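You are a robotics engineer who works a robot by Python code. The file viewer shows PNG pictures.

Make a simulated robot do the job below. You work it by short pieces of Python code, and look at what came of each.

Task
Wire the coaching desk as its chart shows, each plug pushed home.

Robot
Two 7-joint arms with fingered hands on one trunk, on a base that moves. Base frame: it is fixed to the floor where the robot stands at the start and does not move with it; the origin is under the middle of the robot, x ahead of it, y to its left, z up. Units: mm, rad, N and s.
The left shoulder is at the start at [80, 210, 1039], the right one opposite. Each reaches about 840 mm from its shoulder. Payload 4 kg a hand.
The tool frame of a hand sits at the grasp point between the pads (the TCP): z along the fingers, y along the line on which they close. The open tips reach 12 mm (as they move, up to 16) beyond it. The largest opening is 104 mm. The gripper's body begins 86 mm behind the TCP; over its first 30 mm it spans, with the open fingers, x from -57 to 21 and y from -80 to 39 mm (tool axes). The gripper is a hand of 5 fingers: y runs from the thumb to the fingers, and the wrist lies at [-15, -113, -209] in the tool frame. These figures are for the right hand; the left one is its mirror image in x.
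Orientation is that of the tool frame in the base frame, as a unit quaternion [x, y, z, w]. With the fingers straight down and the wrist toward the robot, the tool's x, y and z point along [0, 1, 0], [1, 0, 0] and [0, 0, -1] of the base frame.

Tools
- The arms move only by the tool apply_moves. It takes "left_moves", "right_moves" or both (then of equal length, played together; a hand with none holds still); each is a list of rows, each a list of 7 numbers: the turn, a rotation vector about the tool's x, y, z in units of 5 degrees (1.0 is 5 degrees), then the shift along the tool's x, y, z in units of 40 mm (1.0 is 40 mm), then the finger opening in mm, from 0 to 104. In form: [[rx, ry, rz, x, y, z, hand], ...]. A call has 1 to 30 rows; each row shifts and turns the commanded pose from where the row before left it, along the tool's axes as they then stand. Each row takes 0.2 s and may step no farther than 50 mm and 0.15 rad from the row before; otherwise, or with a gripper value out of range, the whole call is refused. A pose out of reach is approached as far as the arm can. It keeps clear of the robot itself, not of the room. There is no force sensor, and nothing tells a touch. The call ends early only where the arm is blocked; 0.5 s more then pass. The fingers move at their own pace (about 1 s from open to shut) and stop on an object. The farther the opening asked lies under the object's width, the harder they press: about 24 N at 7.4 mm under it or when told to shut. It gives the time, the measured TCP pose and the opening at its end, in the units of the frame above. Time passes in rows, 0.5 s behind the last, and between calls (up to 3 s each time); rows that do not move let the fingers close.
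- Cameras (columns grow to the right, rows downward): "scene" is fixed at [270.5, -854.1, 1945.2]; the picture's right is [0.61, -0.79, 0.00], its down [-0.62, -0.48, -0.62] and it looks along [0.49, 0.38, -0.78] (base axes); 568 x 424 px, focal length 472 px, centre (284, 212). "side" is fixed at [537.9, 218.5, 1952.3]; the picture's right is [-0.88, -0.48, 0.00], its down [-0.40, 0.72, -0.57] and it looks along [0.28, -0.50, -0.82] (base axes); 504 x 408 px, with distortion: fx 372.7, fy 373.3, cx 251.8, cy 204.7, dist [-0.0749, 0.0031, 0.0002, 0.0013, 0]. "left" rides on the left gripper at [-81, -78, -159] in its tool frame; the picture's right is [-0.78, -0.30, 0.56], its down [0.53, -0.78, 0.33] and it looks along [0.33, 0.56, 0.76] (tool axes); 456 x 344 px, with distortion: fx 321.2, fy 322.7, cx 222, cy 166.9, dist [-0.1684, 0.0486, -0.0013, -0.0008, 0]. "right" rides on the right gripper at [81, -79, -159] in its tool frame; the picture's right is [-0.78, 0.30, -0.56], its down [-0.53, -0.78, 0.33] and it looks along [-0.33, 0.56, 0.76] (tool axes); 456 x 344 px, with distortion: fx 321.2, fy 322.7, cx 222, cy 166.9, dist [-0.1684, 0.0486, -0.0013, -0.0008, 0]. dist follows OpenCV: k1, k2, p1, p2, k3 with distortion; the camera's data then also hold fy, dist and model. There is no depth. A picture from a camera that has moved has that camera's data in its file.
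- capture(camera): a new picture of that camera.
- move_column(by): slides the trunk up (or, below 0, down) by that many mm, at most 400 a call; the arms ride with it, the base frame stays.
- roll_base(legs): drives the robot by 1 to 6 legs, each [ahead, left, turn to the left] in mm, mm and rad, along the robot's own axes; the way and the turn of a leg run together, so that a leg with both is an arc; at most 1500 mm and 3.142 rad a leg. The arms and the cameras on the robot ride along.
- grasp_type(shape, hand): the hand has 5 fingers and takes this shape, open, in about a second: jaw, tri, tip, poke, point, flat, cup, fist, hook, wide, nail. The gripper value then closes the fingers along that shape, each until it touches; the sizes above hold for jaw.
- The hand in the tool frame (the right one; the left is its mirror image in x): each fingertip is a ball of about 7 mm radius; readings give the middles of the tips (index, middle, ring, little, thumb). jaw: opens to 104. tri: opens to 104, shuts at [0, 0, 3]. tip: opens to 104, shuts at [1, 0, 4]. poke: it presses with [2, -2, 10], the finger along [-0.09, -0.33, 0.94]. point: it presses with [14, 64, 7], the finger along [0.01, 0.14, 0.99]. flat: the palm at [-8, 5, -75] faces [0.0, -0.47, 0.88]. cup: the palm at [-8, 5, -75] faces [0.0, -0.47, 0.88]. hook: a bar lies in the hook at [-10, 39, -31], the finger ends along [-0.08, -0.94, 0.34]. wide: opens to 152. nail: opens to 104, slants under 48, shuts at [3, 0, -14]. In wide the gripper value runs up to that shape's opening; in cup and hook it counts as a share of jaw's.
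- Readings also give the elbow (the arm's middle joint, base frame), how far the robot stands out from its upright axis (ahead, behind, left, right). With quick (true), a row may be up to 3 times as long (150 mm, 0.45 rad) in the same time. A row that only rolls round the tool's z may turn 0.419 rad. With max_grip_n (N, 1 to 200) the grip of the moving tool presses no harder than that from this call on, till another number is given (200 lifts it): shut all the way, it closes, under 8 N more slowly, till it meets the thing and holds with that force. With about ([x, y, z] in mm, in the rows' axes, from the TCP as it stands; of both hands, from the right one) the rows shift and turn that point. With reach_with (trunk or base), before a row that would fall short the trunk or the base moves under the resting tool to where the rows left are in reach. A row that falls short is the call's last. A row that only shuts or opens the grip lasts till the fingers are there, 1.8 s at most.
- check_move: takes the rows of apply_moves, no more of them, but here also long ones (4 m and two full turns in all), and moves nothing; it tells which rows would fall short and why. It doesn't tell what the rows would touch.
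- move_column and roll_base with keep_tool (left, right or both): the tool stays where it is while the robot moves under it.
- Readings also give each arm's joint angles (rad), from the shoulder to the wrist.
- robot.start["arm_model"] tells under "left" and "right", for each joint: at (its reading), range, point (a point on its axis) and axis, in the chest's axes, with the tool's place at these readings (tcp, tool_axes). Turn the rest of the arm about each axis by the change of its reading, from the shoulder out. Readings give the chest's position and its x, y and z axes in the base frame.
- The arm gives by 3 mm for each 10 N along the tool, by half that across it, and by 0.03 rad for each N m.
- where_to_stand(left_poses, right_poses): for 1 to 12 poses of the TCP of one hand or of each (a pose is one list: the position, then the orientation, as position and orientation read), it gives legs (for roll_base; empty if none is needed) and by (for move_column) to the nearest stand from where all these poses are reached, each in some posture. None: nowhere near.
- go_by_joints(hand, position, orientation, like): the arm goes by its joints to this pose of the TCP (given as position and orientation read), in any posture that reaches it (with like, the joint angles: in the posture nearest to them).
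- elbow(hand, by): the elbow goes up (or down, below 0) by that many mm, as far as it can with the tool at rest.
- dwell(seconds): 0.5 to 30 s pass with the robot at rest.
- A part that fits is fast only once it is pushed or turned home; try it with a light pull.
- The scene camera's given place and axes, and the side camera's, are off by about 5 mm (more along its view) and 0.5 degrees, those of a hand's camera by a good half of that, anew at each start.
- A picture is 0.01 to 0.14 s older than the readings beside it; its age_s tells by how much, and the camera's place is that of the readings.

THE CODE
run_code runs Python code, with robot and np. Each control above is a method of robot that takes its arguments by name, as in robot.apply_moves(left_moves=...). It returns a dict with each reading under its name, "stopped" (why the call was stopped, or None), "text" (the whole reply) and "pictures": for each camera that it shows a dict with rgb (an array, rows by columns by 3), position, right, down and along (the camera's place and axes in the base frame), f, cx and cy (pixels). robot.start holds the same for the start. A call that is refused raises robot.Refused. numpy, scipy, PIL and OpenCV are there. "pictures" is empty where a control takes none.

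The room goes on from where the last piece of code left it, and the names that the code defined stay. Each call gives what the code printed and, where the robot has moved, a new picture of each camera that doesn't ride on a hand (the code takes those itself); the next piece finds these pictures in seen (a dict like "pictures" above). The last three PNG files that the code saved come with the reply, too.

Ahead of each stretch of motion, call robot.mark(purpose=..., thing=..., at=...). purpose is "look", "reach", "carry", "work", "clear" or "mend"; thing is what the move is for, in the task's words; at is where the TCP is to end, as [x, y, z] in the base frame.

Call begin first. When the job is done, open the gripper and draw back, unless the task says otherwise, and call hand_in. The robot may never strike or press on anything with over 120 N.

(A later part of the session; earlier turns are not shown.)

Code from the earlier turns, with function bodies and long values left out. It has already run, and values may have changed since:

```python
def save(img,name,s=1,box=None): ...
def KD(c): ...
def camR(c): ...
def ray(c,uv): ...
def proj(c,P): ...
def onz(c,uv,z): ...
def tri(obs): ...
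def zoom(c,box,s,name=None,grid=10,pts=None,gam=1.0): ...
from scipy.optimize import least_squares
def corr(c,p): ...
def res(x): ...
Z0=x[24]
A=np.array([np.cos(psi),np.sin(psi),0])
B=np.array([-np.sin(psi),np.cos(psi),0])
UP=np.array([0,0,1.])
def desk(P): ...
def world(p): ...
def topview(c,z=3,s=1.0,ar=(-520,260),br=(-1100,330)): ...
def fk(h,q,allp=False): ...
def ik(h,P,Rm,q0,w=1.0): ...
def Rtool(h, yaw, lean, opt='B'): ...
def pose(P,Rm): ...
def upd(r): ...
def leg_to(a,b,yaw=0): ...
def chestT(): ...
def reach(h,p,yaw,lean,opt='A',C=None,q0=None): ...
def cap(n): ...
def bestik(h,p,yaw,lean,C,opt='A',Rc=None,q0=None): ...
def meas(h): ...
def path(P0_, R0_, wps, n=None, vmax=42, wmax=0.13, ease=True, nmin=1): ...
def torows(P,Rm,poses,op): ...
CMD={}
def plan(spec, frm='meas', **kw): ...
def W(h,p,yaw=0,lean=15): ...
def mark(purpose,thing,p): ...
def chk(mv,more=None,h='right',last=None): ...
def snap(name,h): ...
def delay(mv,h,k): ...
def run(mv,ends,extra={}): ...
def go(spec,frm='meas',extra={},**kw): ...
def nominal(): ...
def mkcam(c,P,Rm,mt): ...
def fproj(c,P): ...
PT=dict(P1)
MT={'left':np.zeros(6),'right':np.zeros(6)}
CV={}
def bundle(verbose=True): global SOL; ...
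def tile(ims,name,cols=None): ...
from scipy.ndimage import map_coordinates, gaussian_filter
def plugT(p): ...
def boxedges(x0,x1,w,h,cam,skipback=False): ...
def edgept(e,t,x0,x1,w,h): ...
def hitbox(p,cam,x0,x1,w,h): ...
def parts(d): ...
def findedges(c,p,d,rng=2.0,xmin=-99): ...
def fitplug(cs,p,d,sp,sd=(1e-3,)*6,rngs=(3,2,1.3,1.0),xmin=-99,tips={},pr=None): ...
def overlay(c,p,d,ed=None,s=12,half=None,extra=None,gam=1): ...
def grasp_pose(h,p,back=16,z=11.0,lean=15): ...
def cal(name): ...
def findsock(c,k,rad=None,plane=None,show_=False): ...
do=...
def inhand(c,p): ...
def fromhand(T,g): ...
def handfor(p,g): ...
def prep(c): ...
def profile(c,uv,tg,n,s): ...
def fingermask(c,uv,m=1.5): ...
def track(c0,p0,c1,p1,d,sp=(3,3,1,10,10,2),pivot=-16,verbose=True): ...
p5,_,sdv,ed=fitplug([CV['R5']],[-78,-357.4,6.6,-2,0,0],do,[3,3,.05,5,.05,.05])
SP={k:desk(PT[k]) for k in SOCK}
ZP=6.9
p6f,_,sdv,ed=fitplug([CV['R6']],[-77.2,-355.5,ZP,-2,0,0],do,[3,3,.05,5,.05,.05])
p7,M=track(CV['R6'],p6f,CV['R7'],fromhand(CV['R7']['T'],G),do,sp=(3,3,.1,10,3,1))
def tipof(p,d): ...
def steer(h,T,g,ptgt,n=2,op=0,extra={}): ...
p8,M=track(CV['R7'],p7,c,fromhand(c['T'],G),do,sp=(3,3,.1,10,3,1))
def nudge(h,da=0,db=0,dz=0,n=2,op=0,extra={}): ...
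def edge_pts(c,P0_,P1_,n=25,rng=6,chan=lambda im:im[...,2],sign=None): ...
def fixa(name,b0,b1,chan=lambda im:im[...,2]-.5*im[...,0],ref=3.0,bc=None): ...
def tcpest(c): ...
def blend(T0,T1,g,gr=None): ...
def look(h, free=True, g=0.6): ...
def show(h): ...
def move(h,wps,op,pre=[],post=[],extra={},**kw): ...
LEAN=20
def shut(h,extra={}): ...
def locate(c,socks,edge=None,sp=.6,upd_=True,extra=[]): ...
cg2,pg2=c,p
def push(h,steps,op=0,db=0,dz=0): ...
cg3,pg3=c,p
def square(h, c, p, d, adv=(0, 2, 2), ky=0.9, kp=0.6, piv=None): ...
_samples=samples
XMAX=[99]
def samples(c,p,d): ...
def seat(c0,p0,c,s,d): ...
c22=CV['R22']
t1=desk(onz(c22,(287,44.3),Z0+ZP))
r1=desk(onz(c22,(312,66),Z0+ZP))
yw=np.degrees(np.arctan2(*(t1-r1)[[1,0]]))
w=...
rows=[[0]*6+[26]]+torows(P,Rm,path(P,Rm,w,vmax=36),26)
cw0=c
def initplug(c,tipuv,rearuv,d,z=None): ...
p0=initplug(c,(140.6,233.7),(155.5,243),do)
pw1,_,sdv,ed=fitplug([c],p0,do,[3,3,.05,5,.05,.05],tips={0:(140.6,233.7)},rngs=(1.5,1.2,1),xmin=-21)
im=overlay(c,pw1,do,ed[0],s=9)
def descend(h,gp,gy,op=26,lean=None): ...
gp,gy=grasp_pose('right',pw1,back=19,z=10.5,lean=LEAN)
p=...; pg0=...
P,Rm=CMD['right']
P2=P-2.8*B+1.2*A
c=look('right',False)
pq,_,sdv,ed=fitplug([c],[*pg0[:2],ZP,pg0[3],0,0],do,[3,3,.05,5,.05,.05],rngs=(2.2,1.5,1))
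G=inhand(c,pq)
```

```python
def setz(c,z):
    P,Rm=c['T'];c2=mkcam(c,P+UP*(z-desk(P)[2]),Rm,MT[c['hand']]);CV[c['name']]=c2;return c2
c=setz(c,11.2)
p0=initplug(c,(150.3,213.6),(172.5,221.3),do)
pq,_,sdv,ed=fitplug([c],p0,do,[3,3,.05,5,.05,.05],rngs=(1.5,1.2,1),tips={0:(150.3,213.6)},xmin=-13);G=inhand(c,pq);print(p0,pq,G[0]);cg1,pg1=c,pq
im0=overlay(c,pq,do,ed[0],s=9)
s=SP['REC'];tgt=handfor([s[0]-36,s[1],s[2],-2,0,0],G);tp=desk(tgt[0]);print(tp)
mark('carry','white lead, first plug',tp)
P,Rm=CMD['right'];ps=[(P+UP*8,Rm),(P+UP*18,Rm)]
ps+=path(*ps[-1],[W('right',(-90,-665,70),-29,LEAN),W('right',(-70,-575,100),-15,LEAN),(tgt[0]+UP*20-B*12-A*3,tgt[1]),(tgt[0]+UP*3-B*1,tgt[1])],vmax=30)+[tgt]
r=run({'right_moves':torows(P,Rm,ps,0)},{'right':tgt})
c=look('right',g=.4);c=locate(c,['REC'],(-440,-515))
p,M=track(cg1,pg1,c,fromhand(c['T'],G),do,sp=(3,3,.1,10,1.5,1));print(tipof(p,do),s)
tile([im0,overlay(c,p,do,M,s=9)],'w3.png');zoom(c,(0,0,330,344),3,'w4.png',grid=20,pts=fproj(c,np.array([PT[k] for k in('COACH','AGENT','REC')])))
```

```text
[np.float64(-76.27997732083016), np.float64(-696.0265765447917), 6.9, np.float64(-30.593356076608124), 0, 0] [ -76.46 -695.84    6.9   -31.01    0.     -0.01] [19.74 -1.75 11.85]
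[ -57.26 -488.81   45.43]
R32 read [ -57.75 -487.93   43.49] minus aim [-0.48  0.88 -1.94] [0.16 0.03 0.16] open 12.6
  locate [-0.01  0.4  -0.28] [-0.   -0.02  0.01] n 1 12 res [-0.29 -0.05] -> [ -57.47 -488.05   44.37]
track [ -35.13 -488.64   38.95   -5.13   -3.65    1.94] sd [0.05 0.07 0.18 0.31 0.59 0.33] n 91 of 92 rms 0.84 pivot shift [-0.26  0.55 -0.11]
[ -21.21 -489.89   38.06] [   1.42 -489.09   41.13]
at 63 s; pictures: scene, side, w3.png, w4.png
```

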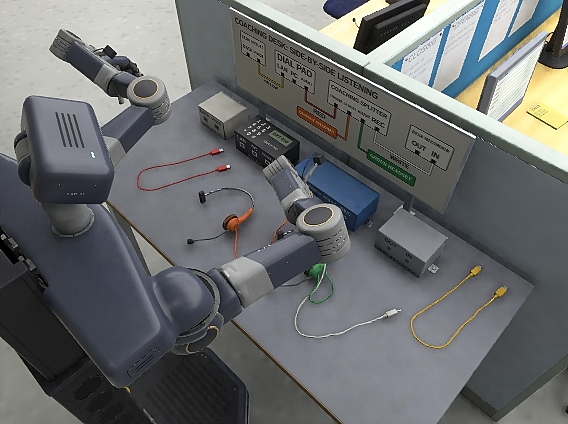

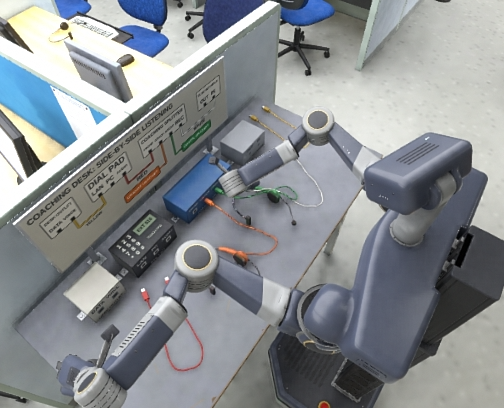

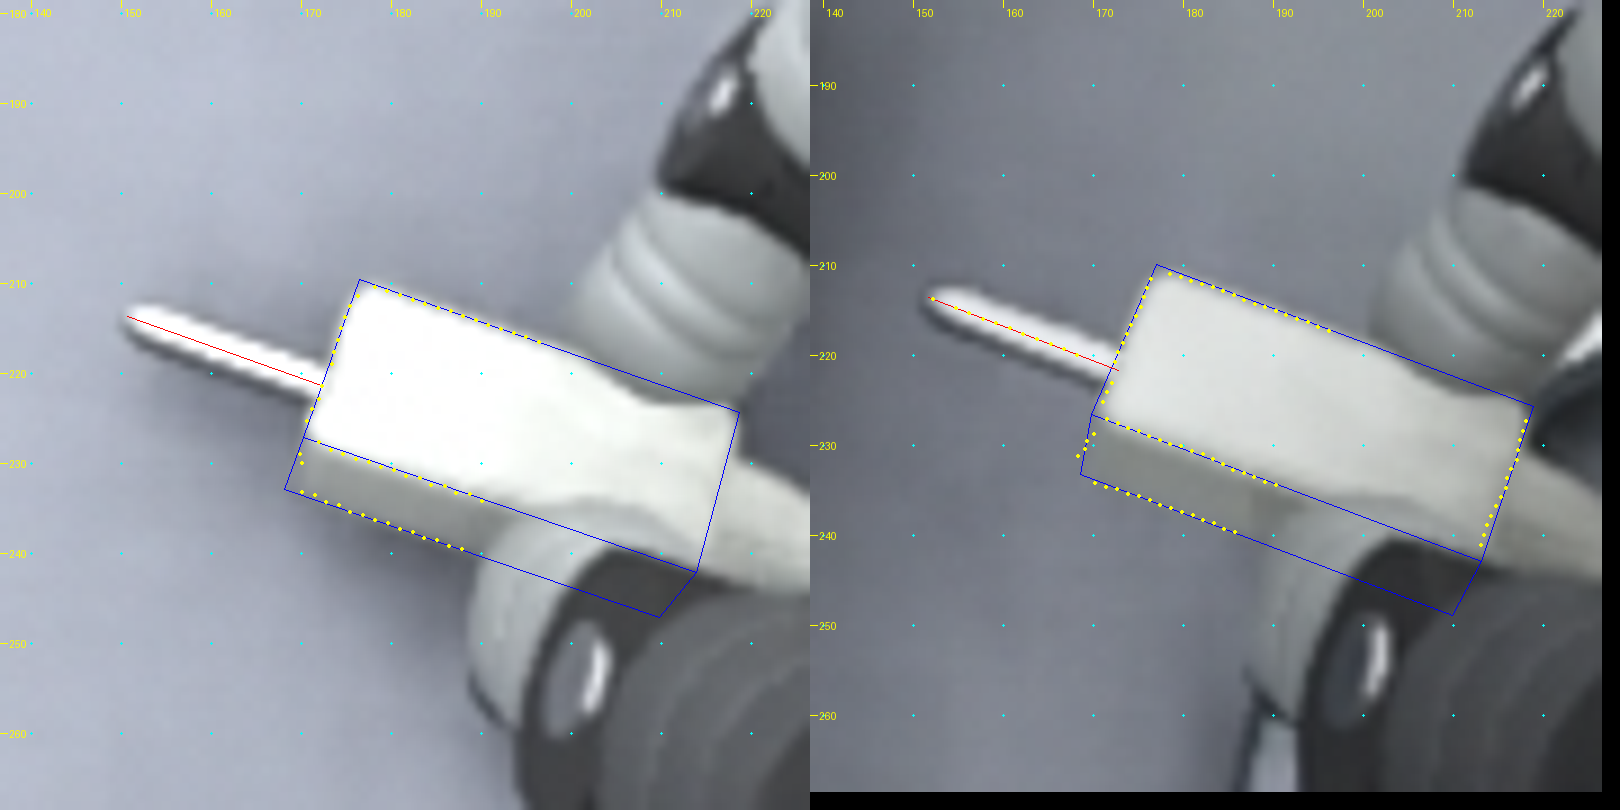

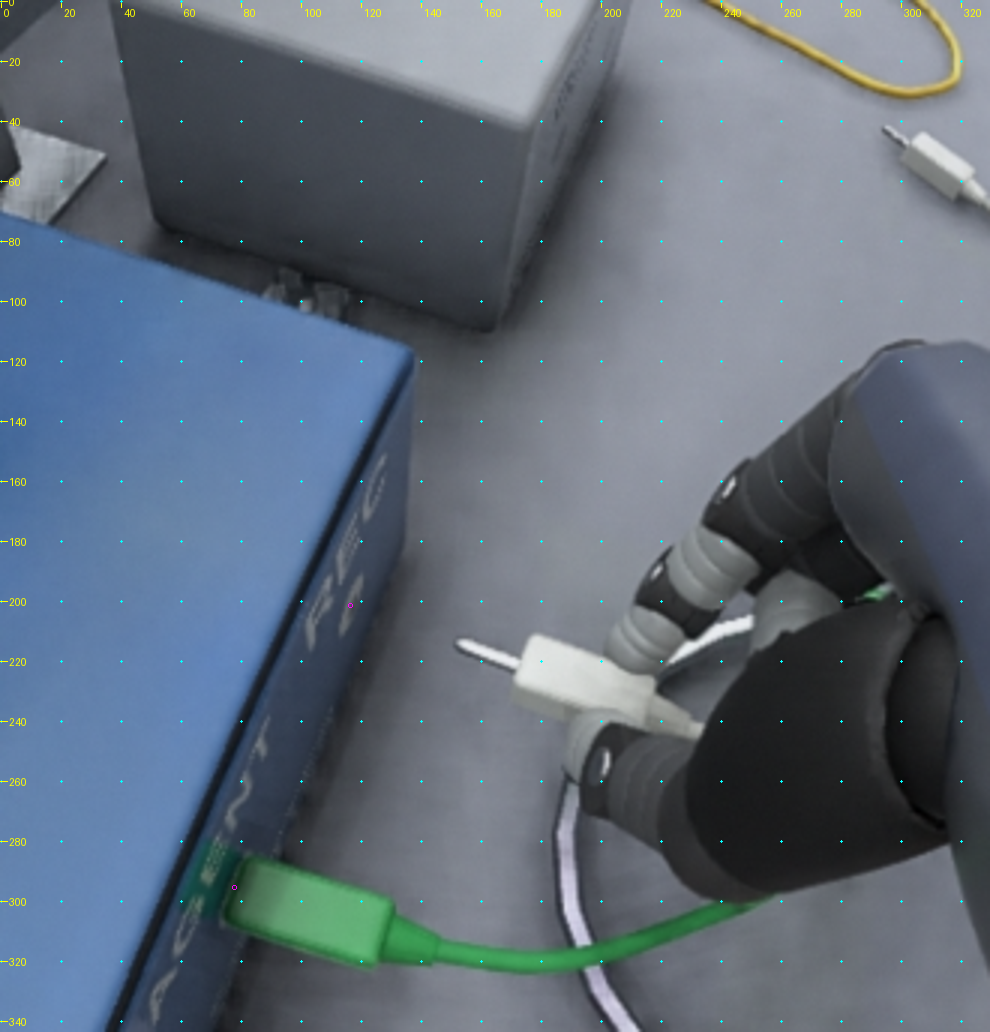

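```python
def dirfit(c,p,d,xcut=-13,verbose=True,name=''):
    x=np.array(p,float)
    E=findedges(c,x,d,1.3);E=[e for e in E if not fingermask(c,e[3],1.0) and not(e[1][0]==2) and not(e[1][0]==1 and e[1][4]==0)]
    keys=sorted(set((e[0],e[1]) for e in E));keys=[k for k in keys if sum((e[0],e[1])==k for e in E)>=4];E=[e for e in E if (e[0],e[1]) in keys];pp=parts(d)
    idx=np.array([keys.index((e[0],e[1])) for e in E]);Q=np.array([edgept(e[1],e[2],*pp[e[0]]) for e in E]);UV=np.array([e[3] for e in E]);N=np.array([e[4] for e in E])
    def f(y):
        P,Rm=plugT(np.r_[x[:3],y[:2],x[5]]);return ((fproj(c,P+Q@Rm.T)-UV)*N).sum(1)-y[2:][idx]
    s_=least_squares(f,np.r_[x[3:5],np.zeros(len(keys))],loss='soft_l1',f_scale=.15)
    sd=np.sqrt(np.diag(np.linalg.inv(s_.jac.T@s_.jac)))[:2]*np.sqrt(np.mean(s_.fun**2))
    if verbose: print(name,'given',x[3:5],'dirfit',s_.x[:2],sd,[(k[1][0],int((idx==i).sum())) for i,k in enumerate(keys)])
    return s_.x[:2]
cw,pw=c,p
for nm,pp_ in (('R5',p5),('R6',p6f),('R7',p7),('R8',p8),('R20',[-40.94,-638.84,6.68,-6.38,0,0]),('R21',[-40.59,-637.92,6.89,-7.51,0,0]),('R22',pg2),('R23',pg3),('R30',pg0),('R31',pg1),('R32',pw)):
    dirfit(CV[nm],pp_,do,name=nm)
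```

```text
R5 given [-1.99 -0.01] dirfit [-3.13 -2.7 ] [1.32 3.14] [(0, 29), (0, 28), (0, 29), (1, 9)]
R6 given [-1.47 -0.01] dirfit [-1.78 -1.28] [1.52 3.52] [(0, 13), (0, 10), (0, 13), (1, 9), (1, 12)]
R7 given [ 2.16 -0.77] dirfit [ 2.67 -2.48] [1.19 2.94] [(0, 15), (0, 12), (0, 17), (1, 9), (1, 8)]
R8 given [0.35 0.12] dirfit [ 0.2 -2.2] [1.21 2.62] [(0, 16), (0, 12), (0, 18), (1, 9), (1, 9)]
R20 given [-6.38  0.  ] dirfit [-6.2   0.71] [0.8  2.01] [(0, 29), (0, 29), (0, 30), (1, 9), (1, 12)]
R21 given [-7.51  0.  ] dirfit [-6.74 -0.01] [1.33 3.15] [(0, 16), (0, 13), (0, 18), (1, 11), (1, 12)]
R22 given [4.24 1.05] dirfit [4.82 1.87] [1.02 2.53] [(0, 15), (0, 11), (0, 16), (1, 11), (1, 12)]
R23 given [ 0.85 -0.07] dirfit [ 0.4  -3.04] [1.19 2.86] [(0, 15), (0, 11), (0, 16), (1, 11), (1, 12)]
R30 given [-34.15  -0.  ] dirfit [-35.55  -3.21] [1.25 2.99] [(0, 29), (0, 29), (0, 30), (1, 12), (1, 11)]
R31 given [-31.01   0.  ] dirfit [-31.07  -1.6 ] [1.4  3.76] [(0, 14), (0, 13), (0, 15), (1, 12), (1, 11)]
R32 given [-5.13 -3.65] dirfit [-4.47 -5.78] [1.28 3.58] [(0, 16), (0, 13), (0, 17), (1, 11), (1, 12)]
at 63 s; pictures: none, as the robot has not moved
```

```python
def tomouth(h,G,s,d,gap=3.5,yaw=0):
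    tgt=handfor([s[0]-d[3]-gap,s[1],s[2],yaw,0,0],G);P,Rm=CMD[h]
    dist=(tgt[0]-P)@A
    ps=[(blend((P,Rm),tgt,.7)[0]-A*dist*.3,blend((P,Rm),tgt,.6)[1]),(tgt[0]-A*dist*.22,tgt[1]),(tgt[0]-A*dist*.05,tgt[1]),tgt]
    return tgt,ps
p,M=track(cg1,pg1,cw,fromhand(cw['T'],G),do,sp=(3,3,.1,10,.9,1));G=inhand(cw,p);cg2,pg2=cw,p
tgt,ps=tomouth('right',G,s,do);mark('carry','white lead, first plug',desk(tgt[0]))
r=run({'right_moves':torows(*CMD['right'],ps,0)},{'right':tgt})
c=look('right',g=.5);c=locate(c,[],(-440,-515),upd_=False)
p,M=track(cg2,pg2,c,fromhand(c['T'],G),do,sp=(3,3,.1,10,1.5,1));print(tipof(p,do),s)
gs=fitplug([c],[.8,*SP['AGENT'][1:],0,0,0],do,[2,2,.05,3,.05,.05],rngs=(2,1.3,1))[0];gs0=fitplug([cw],[.8,*SP['AGENT'][1:],0,0,0],do,[2,2,.05,3,.05,.05],rngs=(2,1.3,1))[0];print('green as landmark',gs,gs0)
tile([zoom(c,(120,170,240,270),8,pts=fproj(c,np.array([PT['REC']]))),overlay(c,p,do,M,s=9)],'w5.png')
```

```text
track [ -35.02 -488.46   39.46   -4.35   -1.76    1.82] sd [0.06 0.08 0.21 0.33 0.67 0.33] n 90 of 92 rms 0.88 pivot shift [-0.19  0.52 -0.12]
R33 read [ -38.17 -490.67   44.99] minus aim [ 0.48 -0.41 -0.41] [-0.25 -0.06 -0.24] open 12.6
  locate [ 0.58 -0.    0.11] [ 0.    0.   -0.01] n 0 12 res [] -> [ -37.83 -490.47   45.3 ]
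track [ -14.98 -489.55   41.45   -0.97    1.37    0.95] sd [0.07 0.12 0.29 0.44 0.97 0.31] n 92 of 96 rms 0.66 pivot shift [0.3  0.05 0.03]
[  -0.98 -489.78   41.79] [   1.42 -489.09   41.13]
green as landmark [   1.13 -429.51   41.17    0.34    0.     -0.  ] [   1.31 -430.67   41.18    0.29   -0.     -0.01]
at 65 s; pictures: scene, side, w5.png
```

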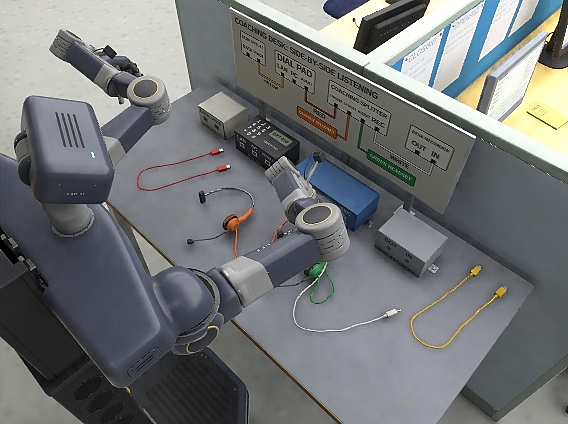

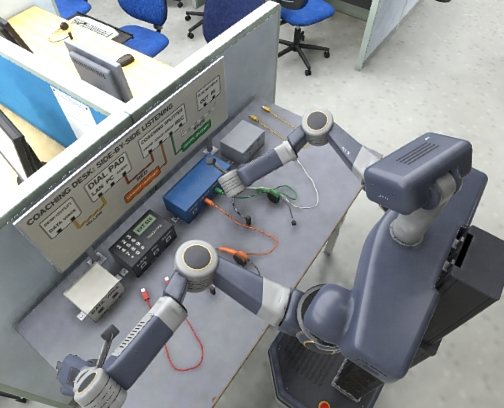

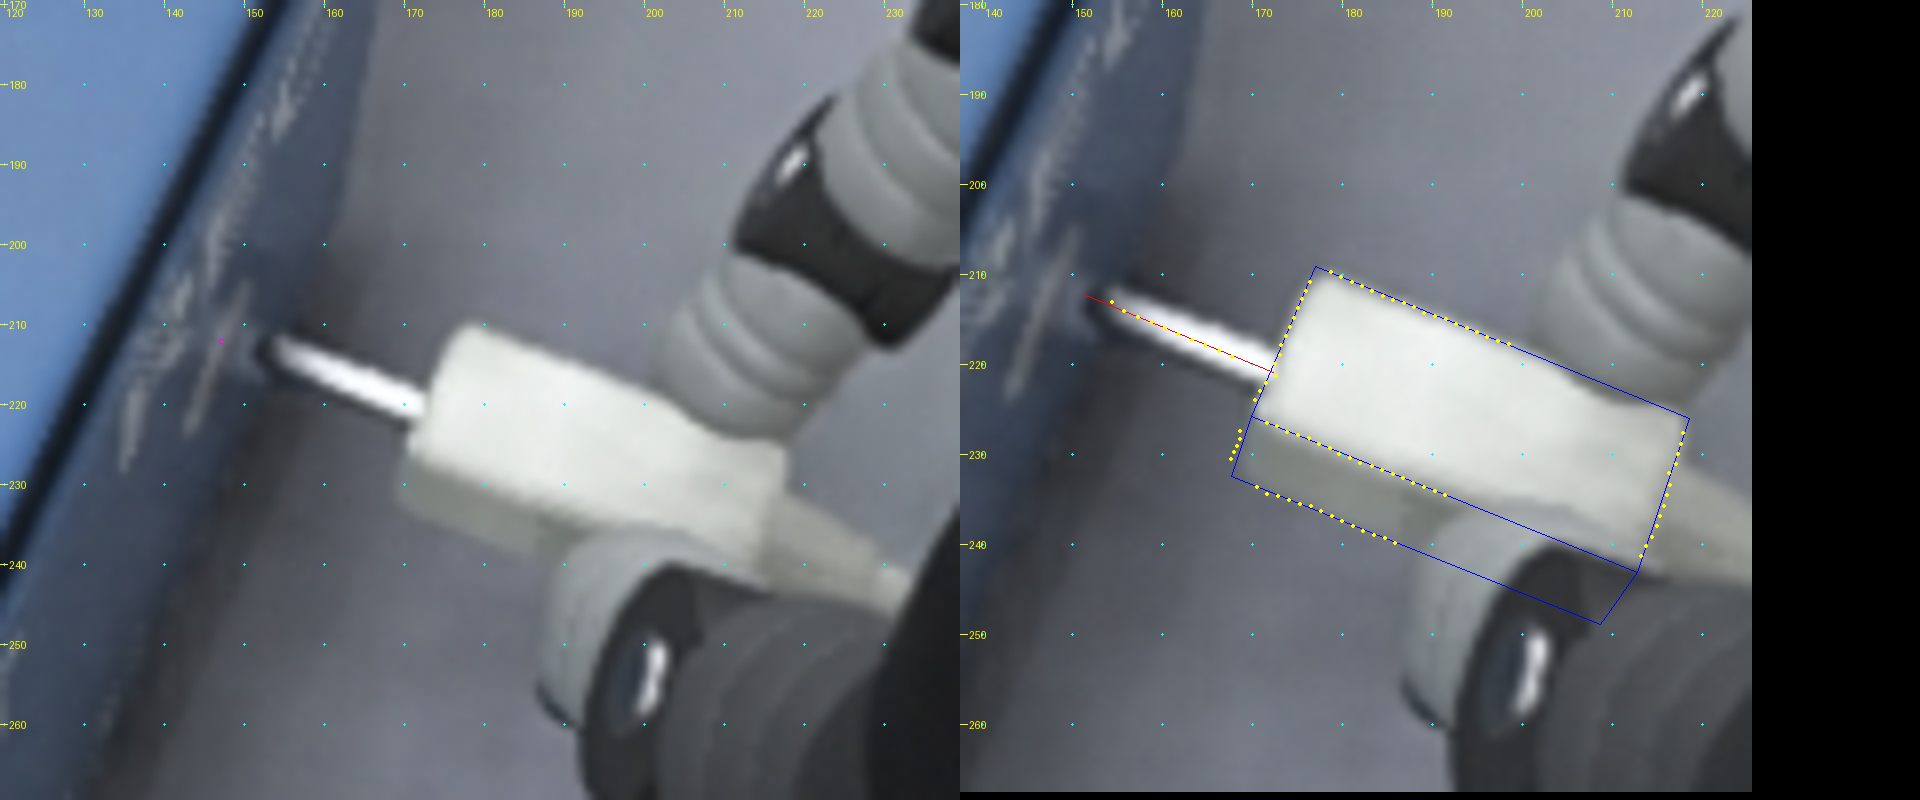

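```python
G=inhand(c,p);cg3,pg3=c,p
mark('work','white lead into REC',desk(CMD['right'][0])+[17,0,0])
P,Rm=CMD['right'];ps=[(P+A*.5+B*1.7,Rm),(P+A*2.5+B*1.7,Rm),(P+A*5+B*1.7,Rm),(P+A*8+B*1.7,Rm)]
r=run({'right_moves':torows(P,Rm,ps,0)},{'right':ps[-1]})
c=look('right',False);c=locate(c,[],(-440,-515),sp=1,upd_=False)
p,M=track(cg3,pg3,c,fromhand(c['T'],G),do,sp=(3,3,.1,10,1.5,1));print(tipof(p,do),s)
tile([zoom(c,(120,170,240,270),8,pts=fproj(c,np.array([PT['REC']]))),overlay(c,p,do,M,s=9)],'w6.png')
```

```text
R34 read [ -31.1  -489.61   46.9 ] minus aim [-0.7  -0.84  1.71] [-0.13  0.07 -0.14] open 13.4
  locate [-0.29 -0.   -0.04] [ 0. -0. -0.] n 0 12 res [] -> [ -31.4  -489.61   46.86]
track [  -9.34 -488.45   43.18   -0.44    2.1     0.21] sd [0.08 0.13 0.3  0.49 1.04 0.31] n 84 of 97 rms 0.65 pivot shift [-0.79  0.12 -0.03]
[   4.66 -488.55   43.7 ] [   1.42 -489.09   41.13]
at 66 s; pictures: scene, side, w6.png
```

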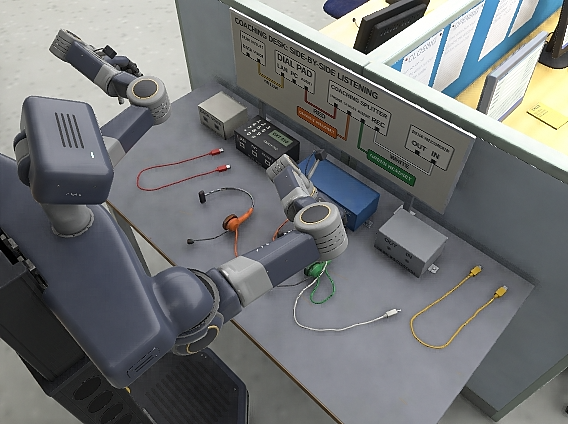

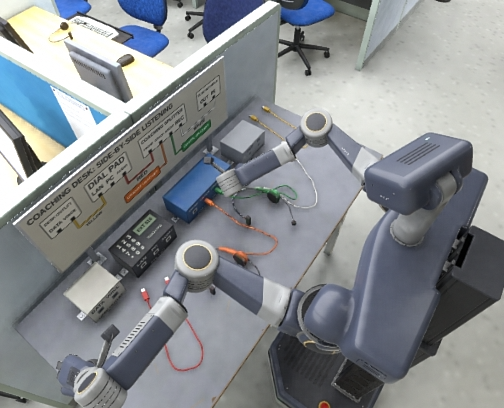

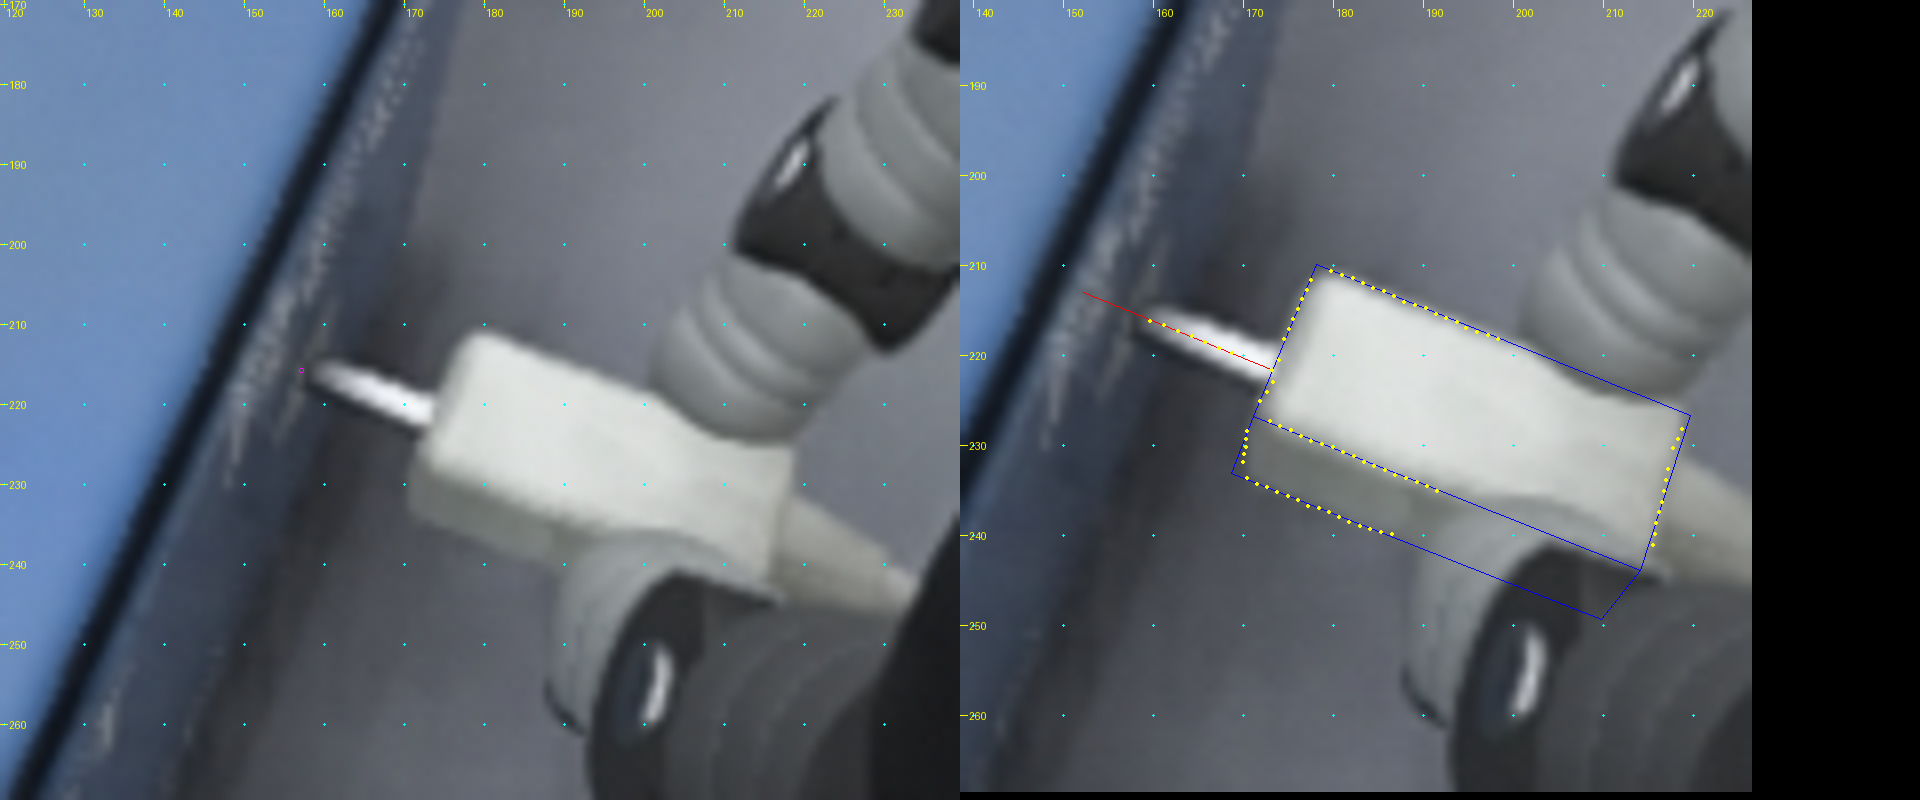

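```python
def pushloop(h,c,p,s,d,loc,steps,name,home=.3):
    ims=[];ref=(c,p)
    for st in steps:
        G=inhand(c,p);depth=tipof(p,d)[0]-s[0]
        if abs(p[3])>2.2: r=square(h,c,p,d,adv=[0]+list(st),kp=0,ky=.75,piv=tipof(p,d)+[4,0,0])
        else: r=push(h,st)
        c=look(h,False);c=loc(c);g=fromhand(c['T'],G);g[0]-=1
        if g[0]>-3: XMAX[0]=-7
        try: p,M=track(*ref,c,g,d,sp=(3,3,.1,10,.5,.5))
        finally: XMAX[0]=99
        lag=(CMD[h][0]-c['T'][0])@A;print('   front',round(p[0],2),'lag',round(lag,1),'in hand',inhand(c,p)[0]);ims.append(overlay(c,p,d,M,s=7))
        if g[0]<-4: ref=(c,p)
        if p[0]>home or lag>8.5 or abs(p[3])>7 or tipof(p,d)[0]-s[0]<depth+1: break
    tile(ims,name);return c,p,ref
c,p,ref=pushloop('right',c,p,s,do,lambda c:locate(c,[],(-440,-515),sp=1,upd_=False),[(3,3,2),(3,3,3),(2,2)],'w7.png')
```

```text
R35 read [ -26.05 -490.52   46.2 ] minus aim [-3.65 -1.76  1.01] [-0.16  0.2  -0.18] open 11.3
  locate [ 0.47 -0.    0.05] [ 0.  0. -0.] n 0 12 res [] -> [ -25.58 -490.52   46.24]
track [  -4.42 -488.79   42.57    1.95    2.23   -0.6 ] sd [0.04 0.08 0.16 0.34 0.45 0.28] n 80 of 93 rms 0.63 pivot shift [ 0.12 -0.09 -0.01]
   front -4.42 lag 3.2 in hand [18.28 -2.23 11.19]
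R36 read [ -20.91 -489.1    45.98] minus aim [-7.5  -0.33  0.79] [-0.12  0.58 -0.26] open 10.7
  locate [ 0.28 -0.    0.02] [ 0.  0. -0.] n 0 12 res [] -> [ -20.63 -489.1    45.99]
track [  -3.17 -487.37   42.18    2.      1.84   -0.97] sd [0.06 0.18 0.17 0.99 0.5  0.39] n 30 of 38 rms 0.83 pivot shift [-2.67 -0.02 -0.01]
   front -3.17 lag 7.2 in hand [14.85 -2.18  9.85]
R37 read [ -17.12 -489.54   46.81] minus aim [-7.71 -0.77  1.62] [-0.13  0.72 -0.36] open 10.7
  locate [ 0.23 -0.    0.01] [ 0.  0. -0.] n 0 12 res [] -> [ -16.89 -489.54   46.81]
track [  -3.05 -488.24   42.93    1.31    1.63   -1.79] sd [0.06 0.18 0.17 1.04 0.5  0.38] n 25 of 38 rms 0.78 pivot shift [-2.62 -0.23 -0.  ]
   front -3.05 lag 7.5 in hand [11.48 -1.71  8.58]
at 69 s; pictures: scene, side, w7.png
```

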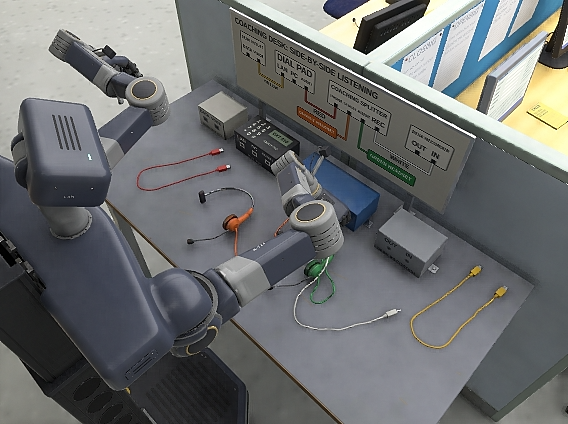

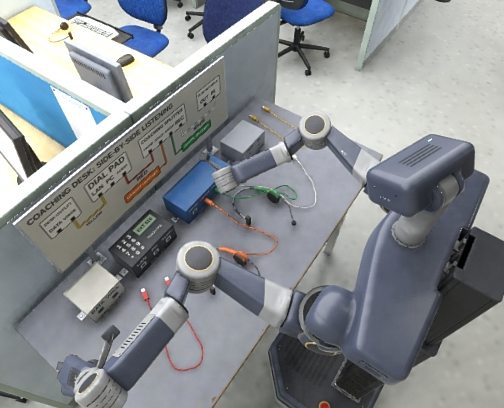

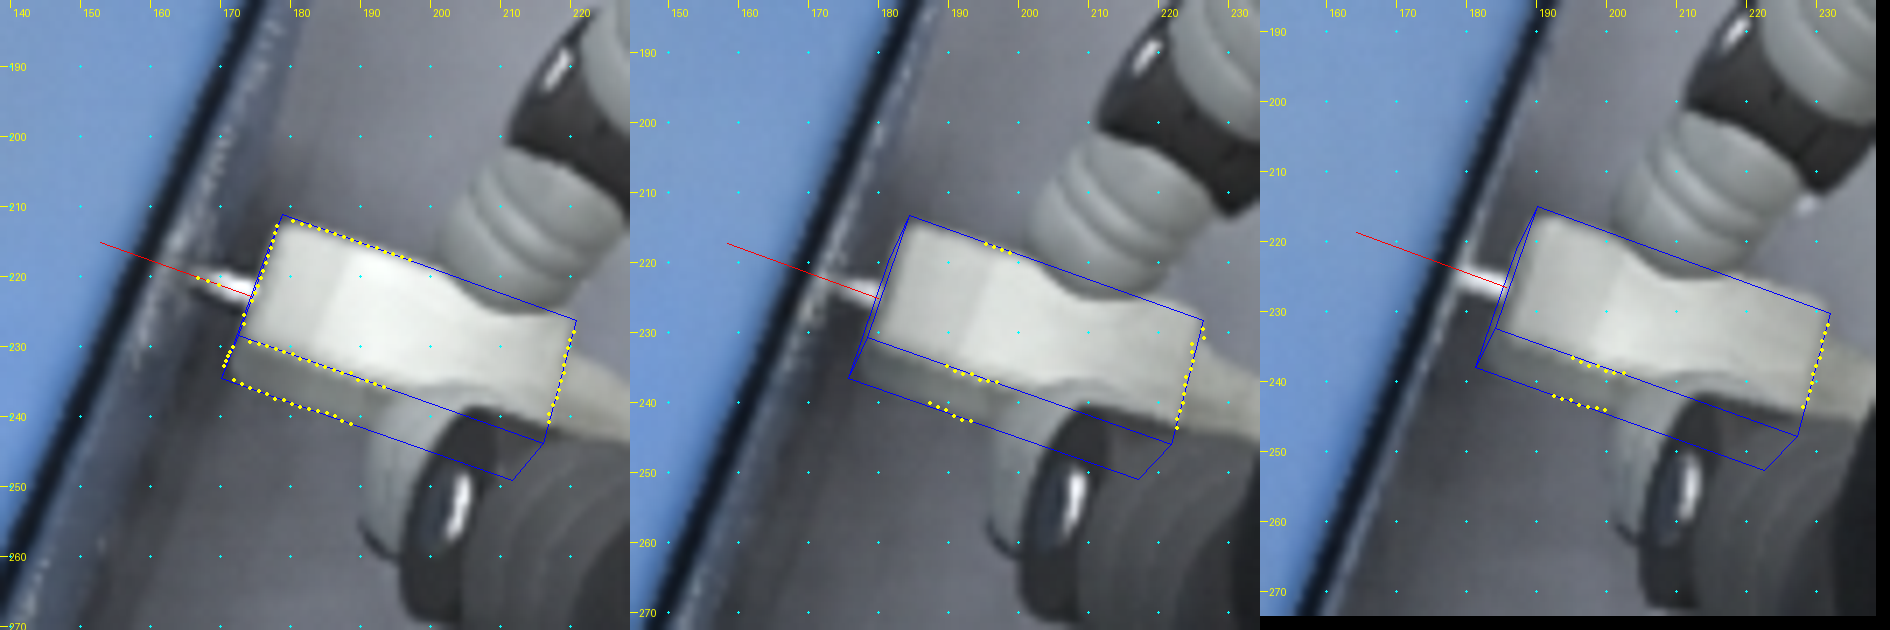

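```python
locR=lambda c:locate(c,[],(-440,-515),sp=1,upd_=False)
def after(h,c,p,ref,d,loc,name,rear=False):
    c2=look(h,False);c2=loc(c2);g=np.array(p,float)
    best=None
    for da in (0,2.5,4.5):
        XMAX[0]=-7 if (rear or g[0]+da>-1.5) else 99
        try:
            q,M=track(*ref,c2,g+[da,0,0,0,0,0],d,sp=(3,3,.1,10,.5,.5),verbose=False)
            sc=sum(abs(m[1][1])>.9 and m[0][0]<-20 for m in M)+.1*len(M)
            if best is None or sc>best[0]: best=(sc,q,M)
        except Exception as e: pass
        finally: XMAX[0]=99
    _,q,M=best;print('   plug',q,'lag',round((CMD[h][0]-c2['T'][0])@A,1),'in hand',inhand(c2,q)[0],c2['tips'][[0,4]].ravel())
    overlay(c2,q,d,M,s=8).save(name);return c2,q
r=push('right',[0,.5],db=.8,dz=-1.7)
c,p=after('right',c,p,ref,do,locR,'w8.png')
```

```text
R38 read [ -16.64 -489.62   45.76] minus aim [-7.74 -1.65  2.28] [-0.25  0.52 -0.53] open 10.7
  locate [ 0.32 -0.    0.01] [ 0.  0. -0.] n 0 12 res [] -> [ -16.32 -489.62   45.77]
   plug [  -2.78 -488.13   42.71    2.06    0.88   -3.27] lag 7.4 in hand [11.47 -1.92  7.73] [  0.3  10.4   2.9  -8.7 -10.1   0.9]
at 70 s; pictures: scene, side, w8.png
```

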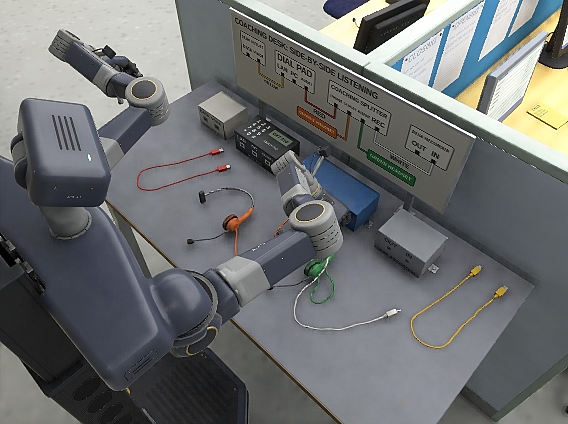

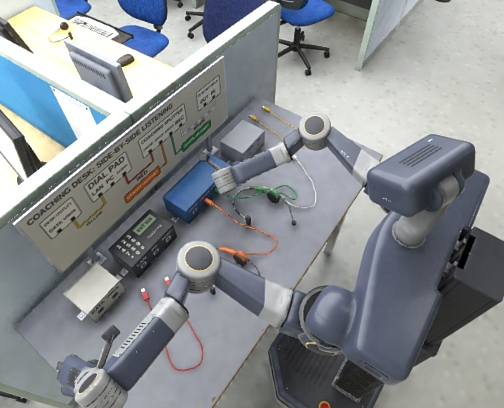

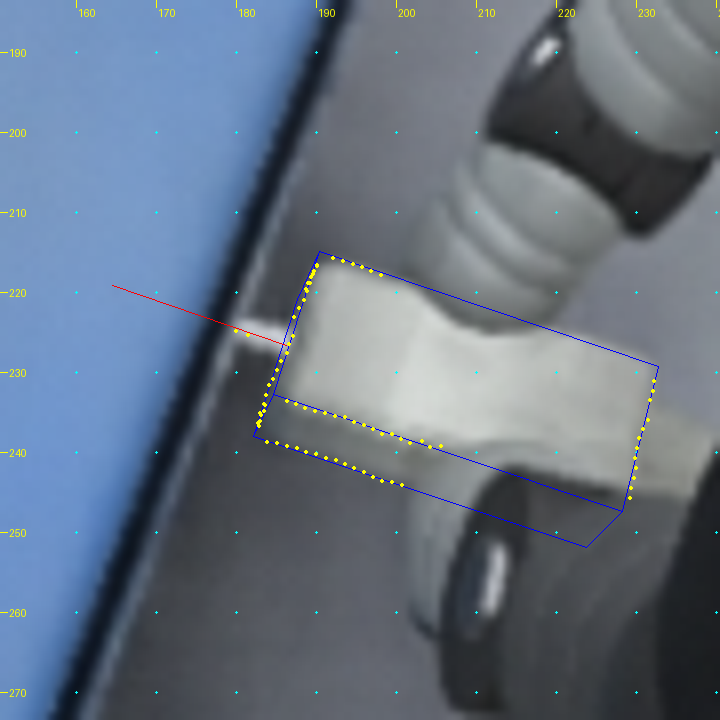

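```python
P,Rm=CMD['right'];ps=[(P+B*1.0,Rm),(P+B*1.6+A*1,Rm),(P+B*1.6+A*2.5,Rm)]
r=run({'right_moves':torows(P,Rm,ps,0)},{'right':ps[-1]},dict(max_grip_n=45))
print([l for l in r['text'].split('\n') if 'grip' in l or 'chest' in l])
c,p=after('right',c,p,ref,do,locR,'w9.png')
```

```text
['chest position: [407.7, -266.8, 1164.8]', 'chest axes: [[0.9939, -0.1103, 0.0005], [0.1103, 0.9939, -0.0008], [-0.0005, 0.0008, 1.0]]']
R39 read [ -12.86 -488.95   45.17] minus aim [-6.45 -2.58  1.68] [-0.35  0.4  -0.63] open 10.7
  locate [ 0.07 -0.   -0.  ] [0. 0. 0.] n 0 12 res [] -> [ -12.79 -488.95   45.17]
   plug [   0.71 -487.43   42.71    2.53    0.88   -3.72] lag 6.4 in hand [11.63 -1.95  7.18] [ 0.3 10.4  2.9 -6.4 -9.5  0.4]
at 71 s; pictures: scene, side, w9.png
```

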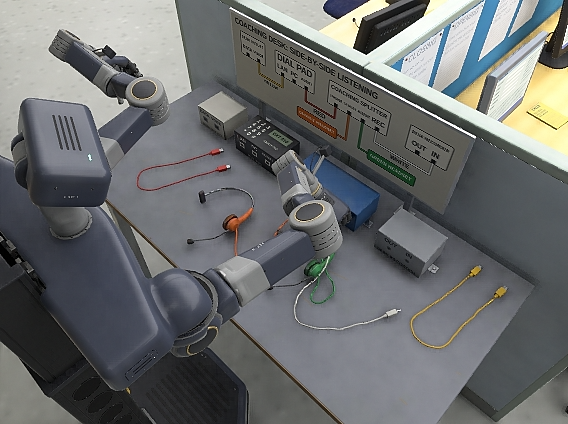

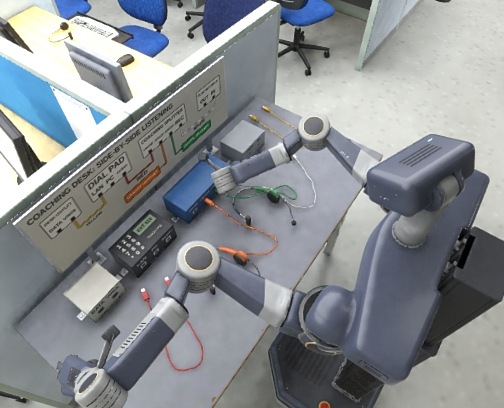

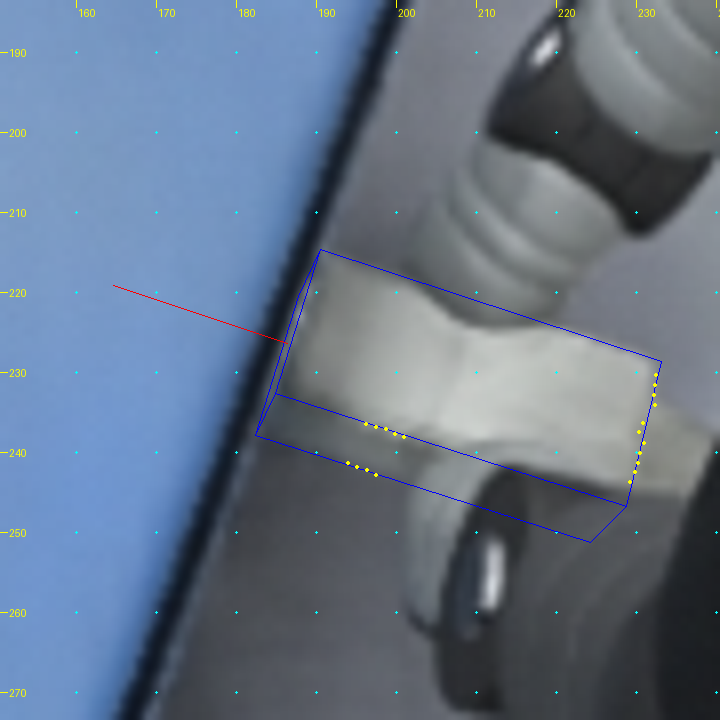

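```python
mark('work','white lead in REC, seat and light pull',desk(meas('right')[0])+[-4,0,0])
P,Rm=CMD['right'];ps=[(P+A*1.5,Rm),(P-A*3-B*.7+UP*.4,Rm),(P-A*8-B*1.5+UP*.8,Rm),(P-A*13-B*1.5+UP*.8,Rm)]
r=run({'right_moves':torows(P,Rm,ps,0)},{'right':ps[-1]})
c,p=after('right',c,p,ref,do,locR,'w10.png',rear=True)
print(desk(CMD['right'][0]))
c32=CV['R32'];pw2=initplug(c32,(293.7,42),(322,64),do);pw2,_,sdv,ed=fitplug([c32],pw2,do,[3,3,.05,5,.05,.05],rngs=(1.5,1.2,1),tips={0:(293.7,42)});print(pw2)
tile([overlay(c32,pw2,do,ed[0]),overlay(c,pw2,do)],'w11.png')
```

```text
R40 read [ -15.98 -488.68   45.79] minus aim [ 3.43 -0.81  1.5 ] [-0.12 -0.31 -0.14] open 10.7
  locate [ 0.17 -0.    0.01] [ 0.  0. -0.] n 0 12 res [] -> [ -15.81 -488.68   45.8 ]
   plug [   0.79 -487.87   42.72   -1.05    0.91   -3.07] lag -3.6 in hand [14.19 -1.19  9.11] [  0.3  10.4   2.9  -5.3 -10.8   2.2]
[ -19.4  -487.87   44.29]
[-121.57 -763.43    6.9   -24.09   -0.     -0.01]
at 72 s; pictures: scene, side, w10.png, w11.png
```

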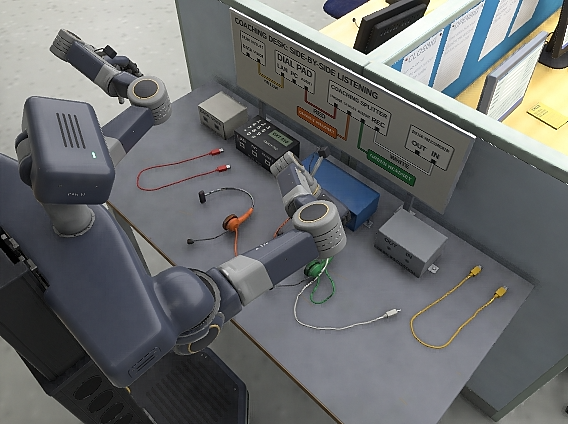

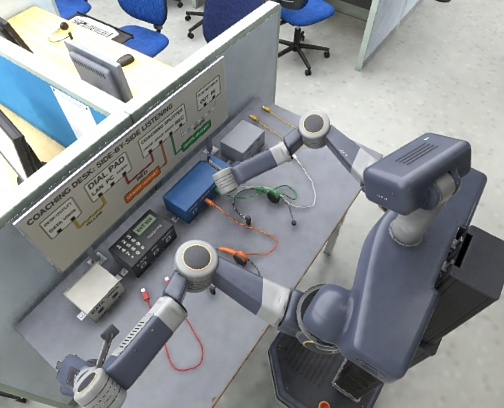

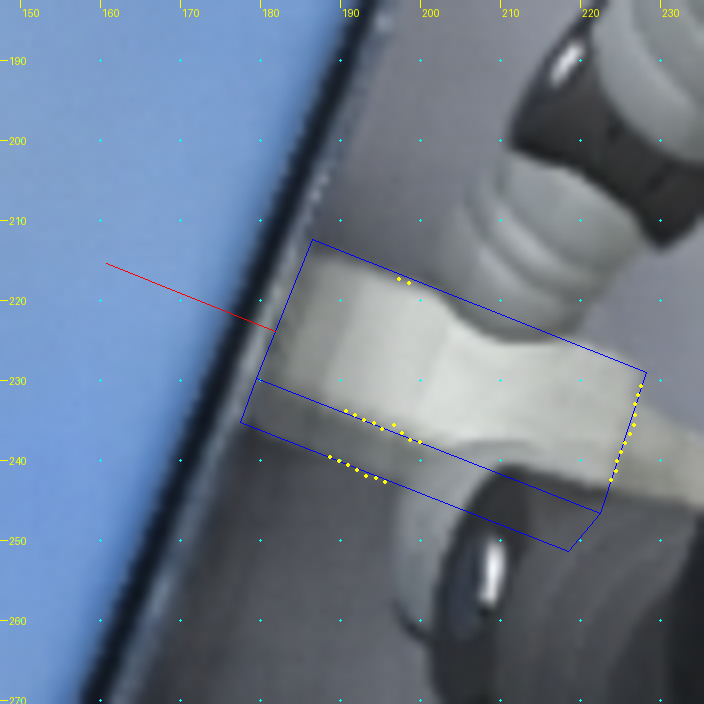

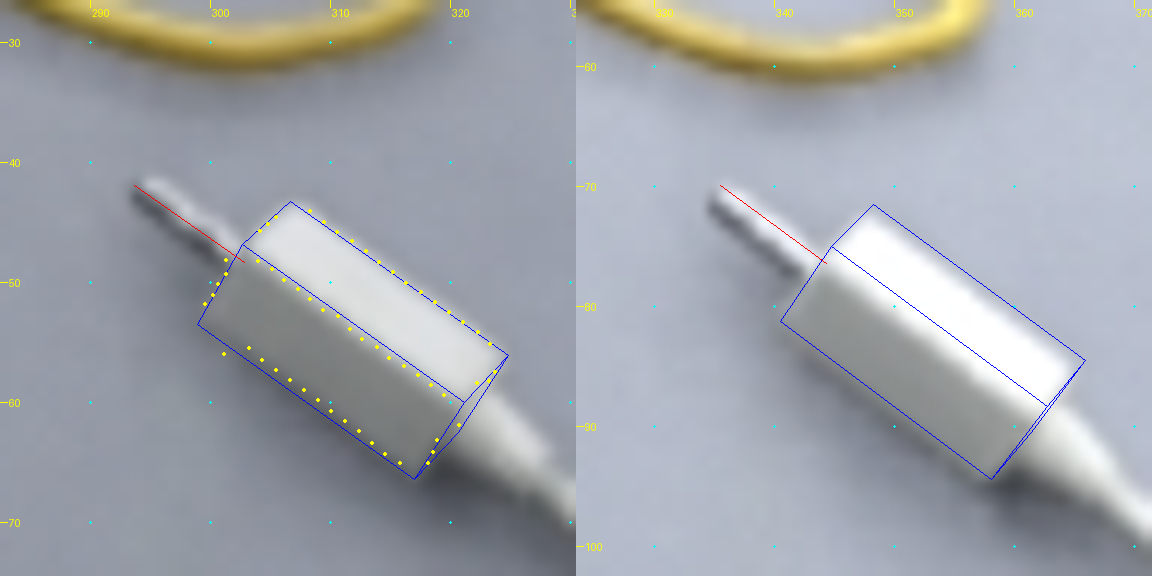

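```python
pw2=np.array([-121.6,-762.6,ZP,-24,0,0])
gp,gy=grasp_pose('right',pw2,back=20,z=10.5,lean=LEAN);print(gp,gy)
P,Rm=CMD['right']
w=[(P+UP*24-A*5,Rm),W('right',(-65,-560,100),-7,LEAN),W('right',(-135,-700,85),gy+3,LEAN),W('right',(gp[0]-2,gp[1]+2,40),gy,LEAN)]
ps=path(P,Rm,w,vmax=36)+[W('right',(gp[0],gp[1],28),gy,LEAN),W('right',(gp[0],gp[1],20),gy,LEAN),W('right',(gp[0],gp[1],17),gy,LEAN)]
rows=[[0]*6+[26]]+torows(P,Rm,ps,26)
chk({'right_moves':rows},[W('right',gp,gy,LEAN),W('right',(-80,-720,60),-10,LEAN),W('right',(-10,-701,45),-5,LEAN)],'right',ps[-1])
mark('reach','white lead, second plug',gp)
r=run({'right_moves':rows},{'right':ps[-1]})
c=look('right',g=.5);cw0=c
def coarse(c,p,d,ra=5,rb=5,ry=6,xmin=-99):
    # brute search on edge strength, for a start value
    g=c['rgb'].astype(float);g=np.stack([gaussian_filter(g[...,k],.8) for k in range(3)],-1)
    gx=np.gradient(g,axis=1);gy_=np.gradient(g,axis=0)
    S=[q for q in _samples(c,p,d) if q[2]<2.5 and q[0][0]>xmin];Q=np.array([q[0] for q in S]);DQ=np.array([q[1] for q in S]);best=(-1,)
    for da in np.arange(-ra,ra+.1,.7):
        for db in np.arange(-rb,rb+.1,.7):
            for dy in np.arange(-ry,ry+.1,2):
                x=np.array(p,float)+[da,db,0,dy,0,0];P,Rm=plugT(x);u=fproj(c,P+Q@Rm.T);t=fproj(c,P+(Q+DQ)@Rm.T)-u;t/=np.linalg.norm(t,axis=1)[:,None]
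                i=np.clip(np.round(u[:,1]).astype(int),0,343);j=np.clip(np.round(u[:,0]).astype(int),0,455)
                e=np.sqrt(np.linalg.norm(-gx[i,j]*t[:,1:2]+gy_[i,j]*t[:,0:1],axis=1)).sum()
                if e>best[0]: best=(e,x)
    return best[1]
def onTable(c,p,d,z=None,**kw):
    z=ZP if z is None else z
    p0=coarse(c,[p[0],p[1],z,p[3],0,0],d,**kw);q,_,sdv,ed=fitplug([c],p0,d,[3,3,.05,5,.05,.05],rngs=(1.6,1.2,1));print('  on desk',q,'in hand',inhand(c,q)[0]);return q,ed[0]
p,ed=onTable(c,pw2,do)
tile([overlay(c,p,do,ed,s=9),zoom(c,(0,0,330,300),3,grid=20)],'w12.png')
```

```text
(np.float64(-140.96448747210303), np.float64(-753.978374701122), 10.5) -24.0
every row is in reach
R41 read [-140.39 -755.38   17.22] minus aim [ 0.57 -1.4   0.22] [0.07 0.08 0.3 ] open 24.3
  on desk [-120.02 -759.33    6.89  -24.91    0.     -0.  ] in hand [16.04 -4.1  16.69]
at 77 s; pictures: scene, side, w12.png
```

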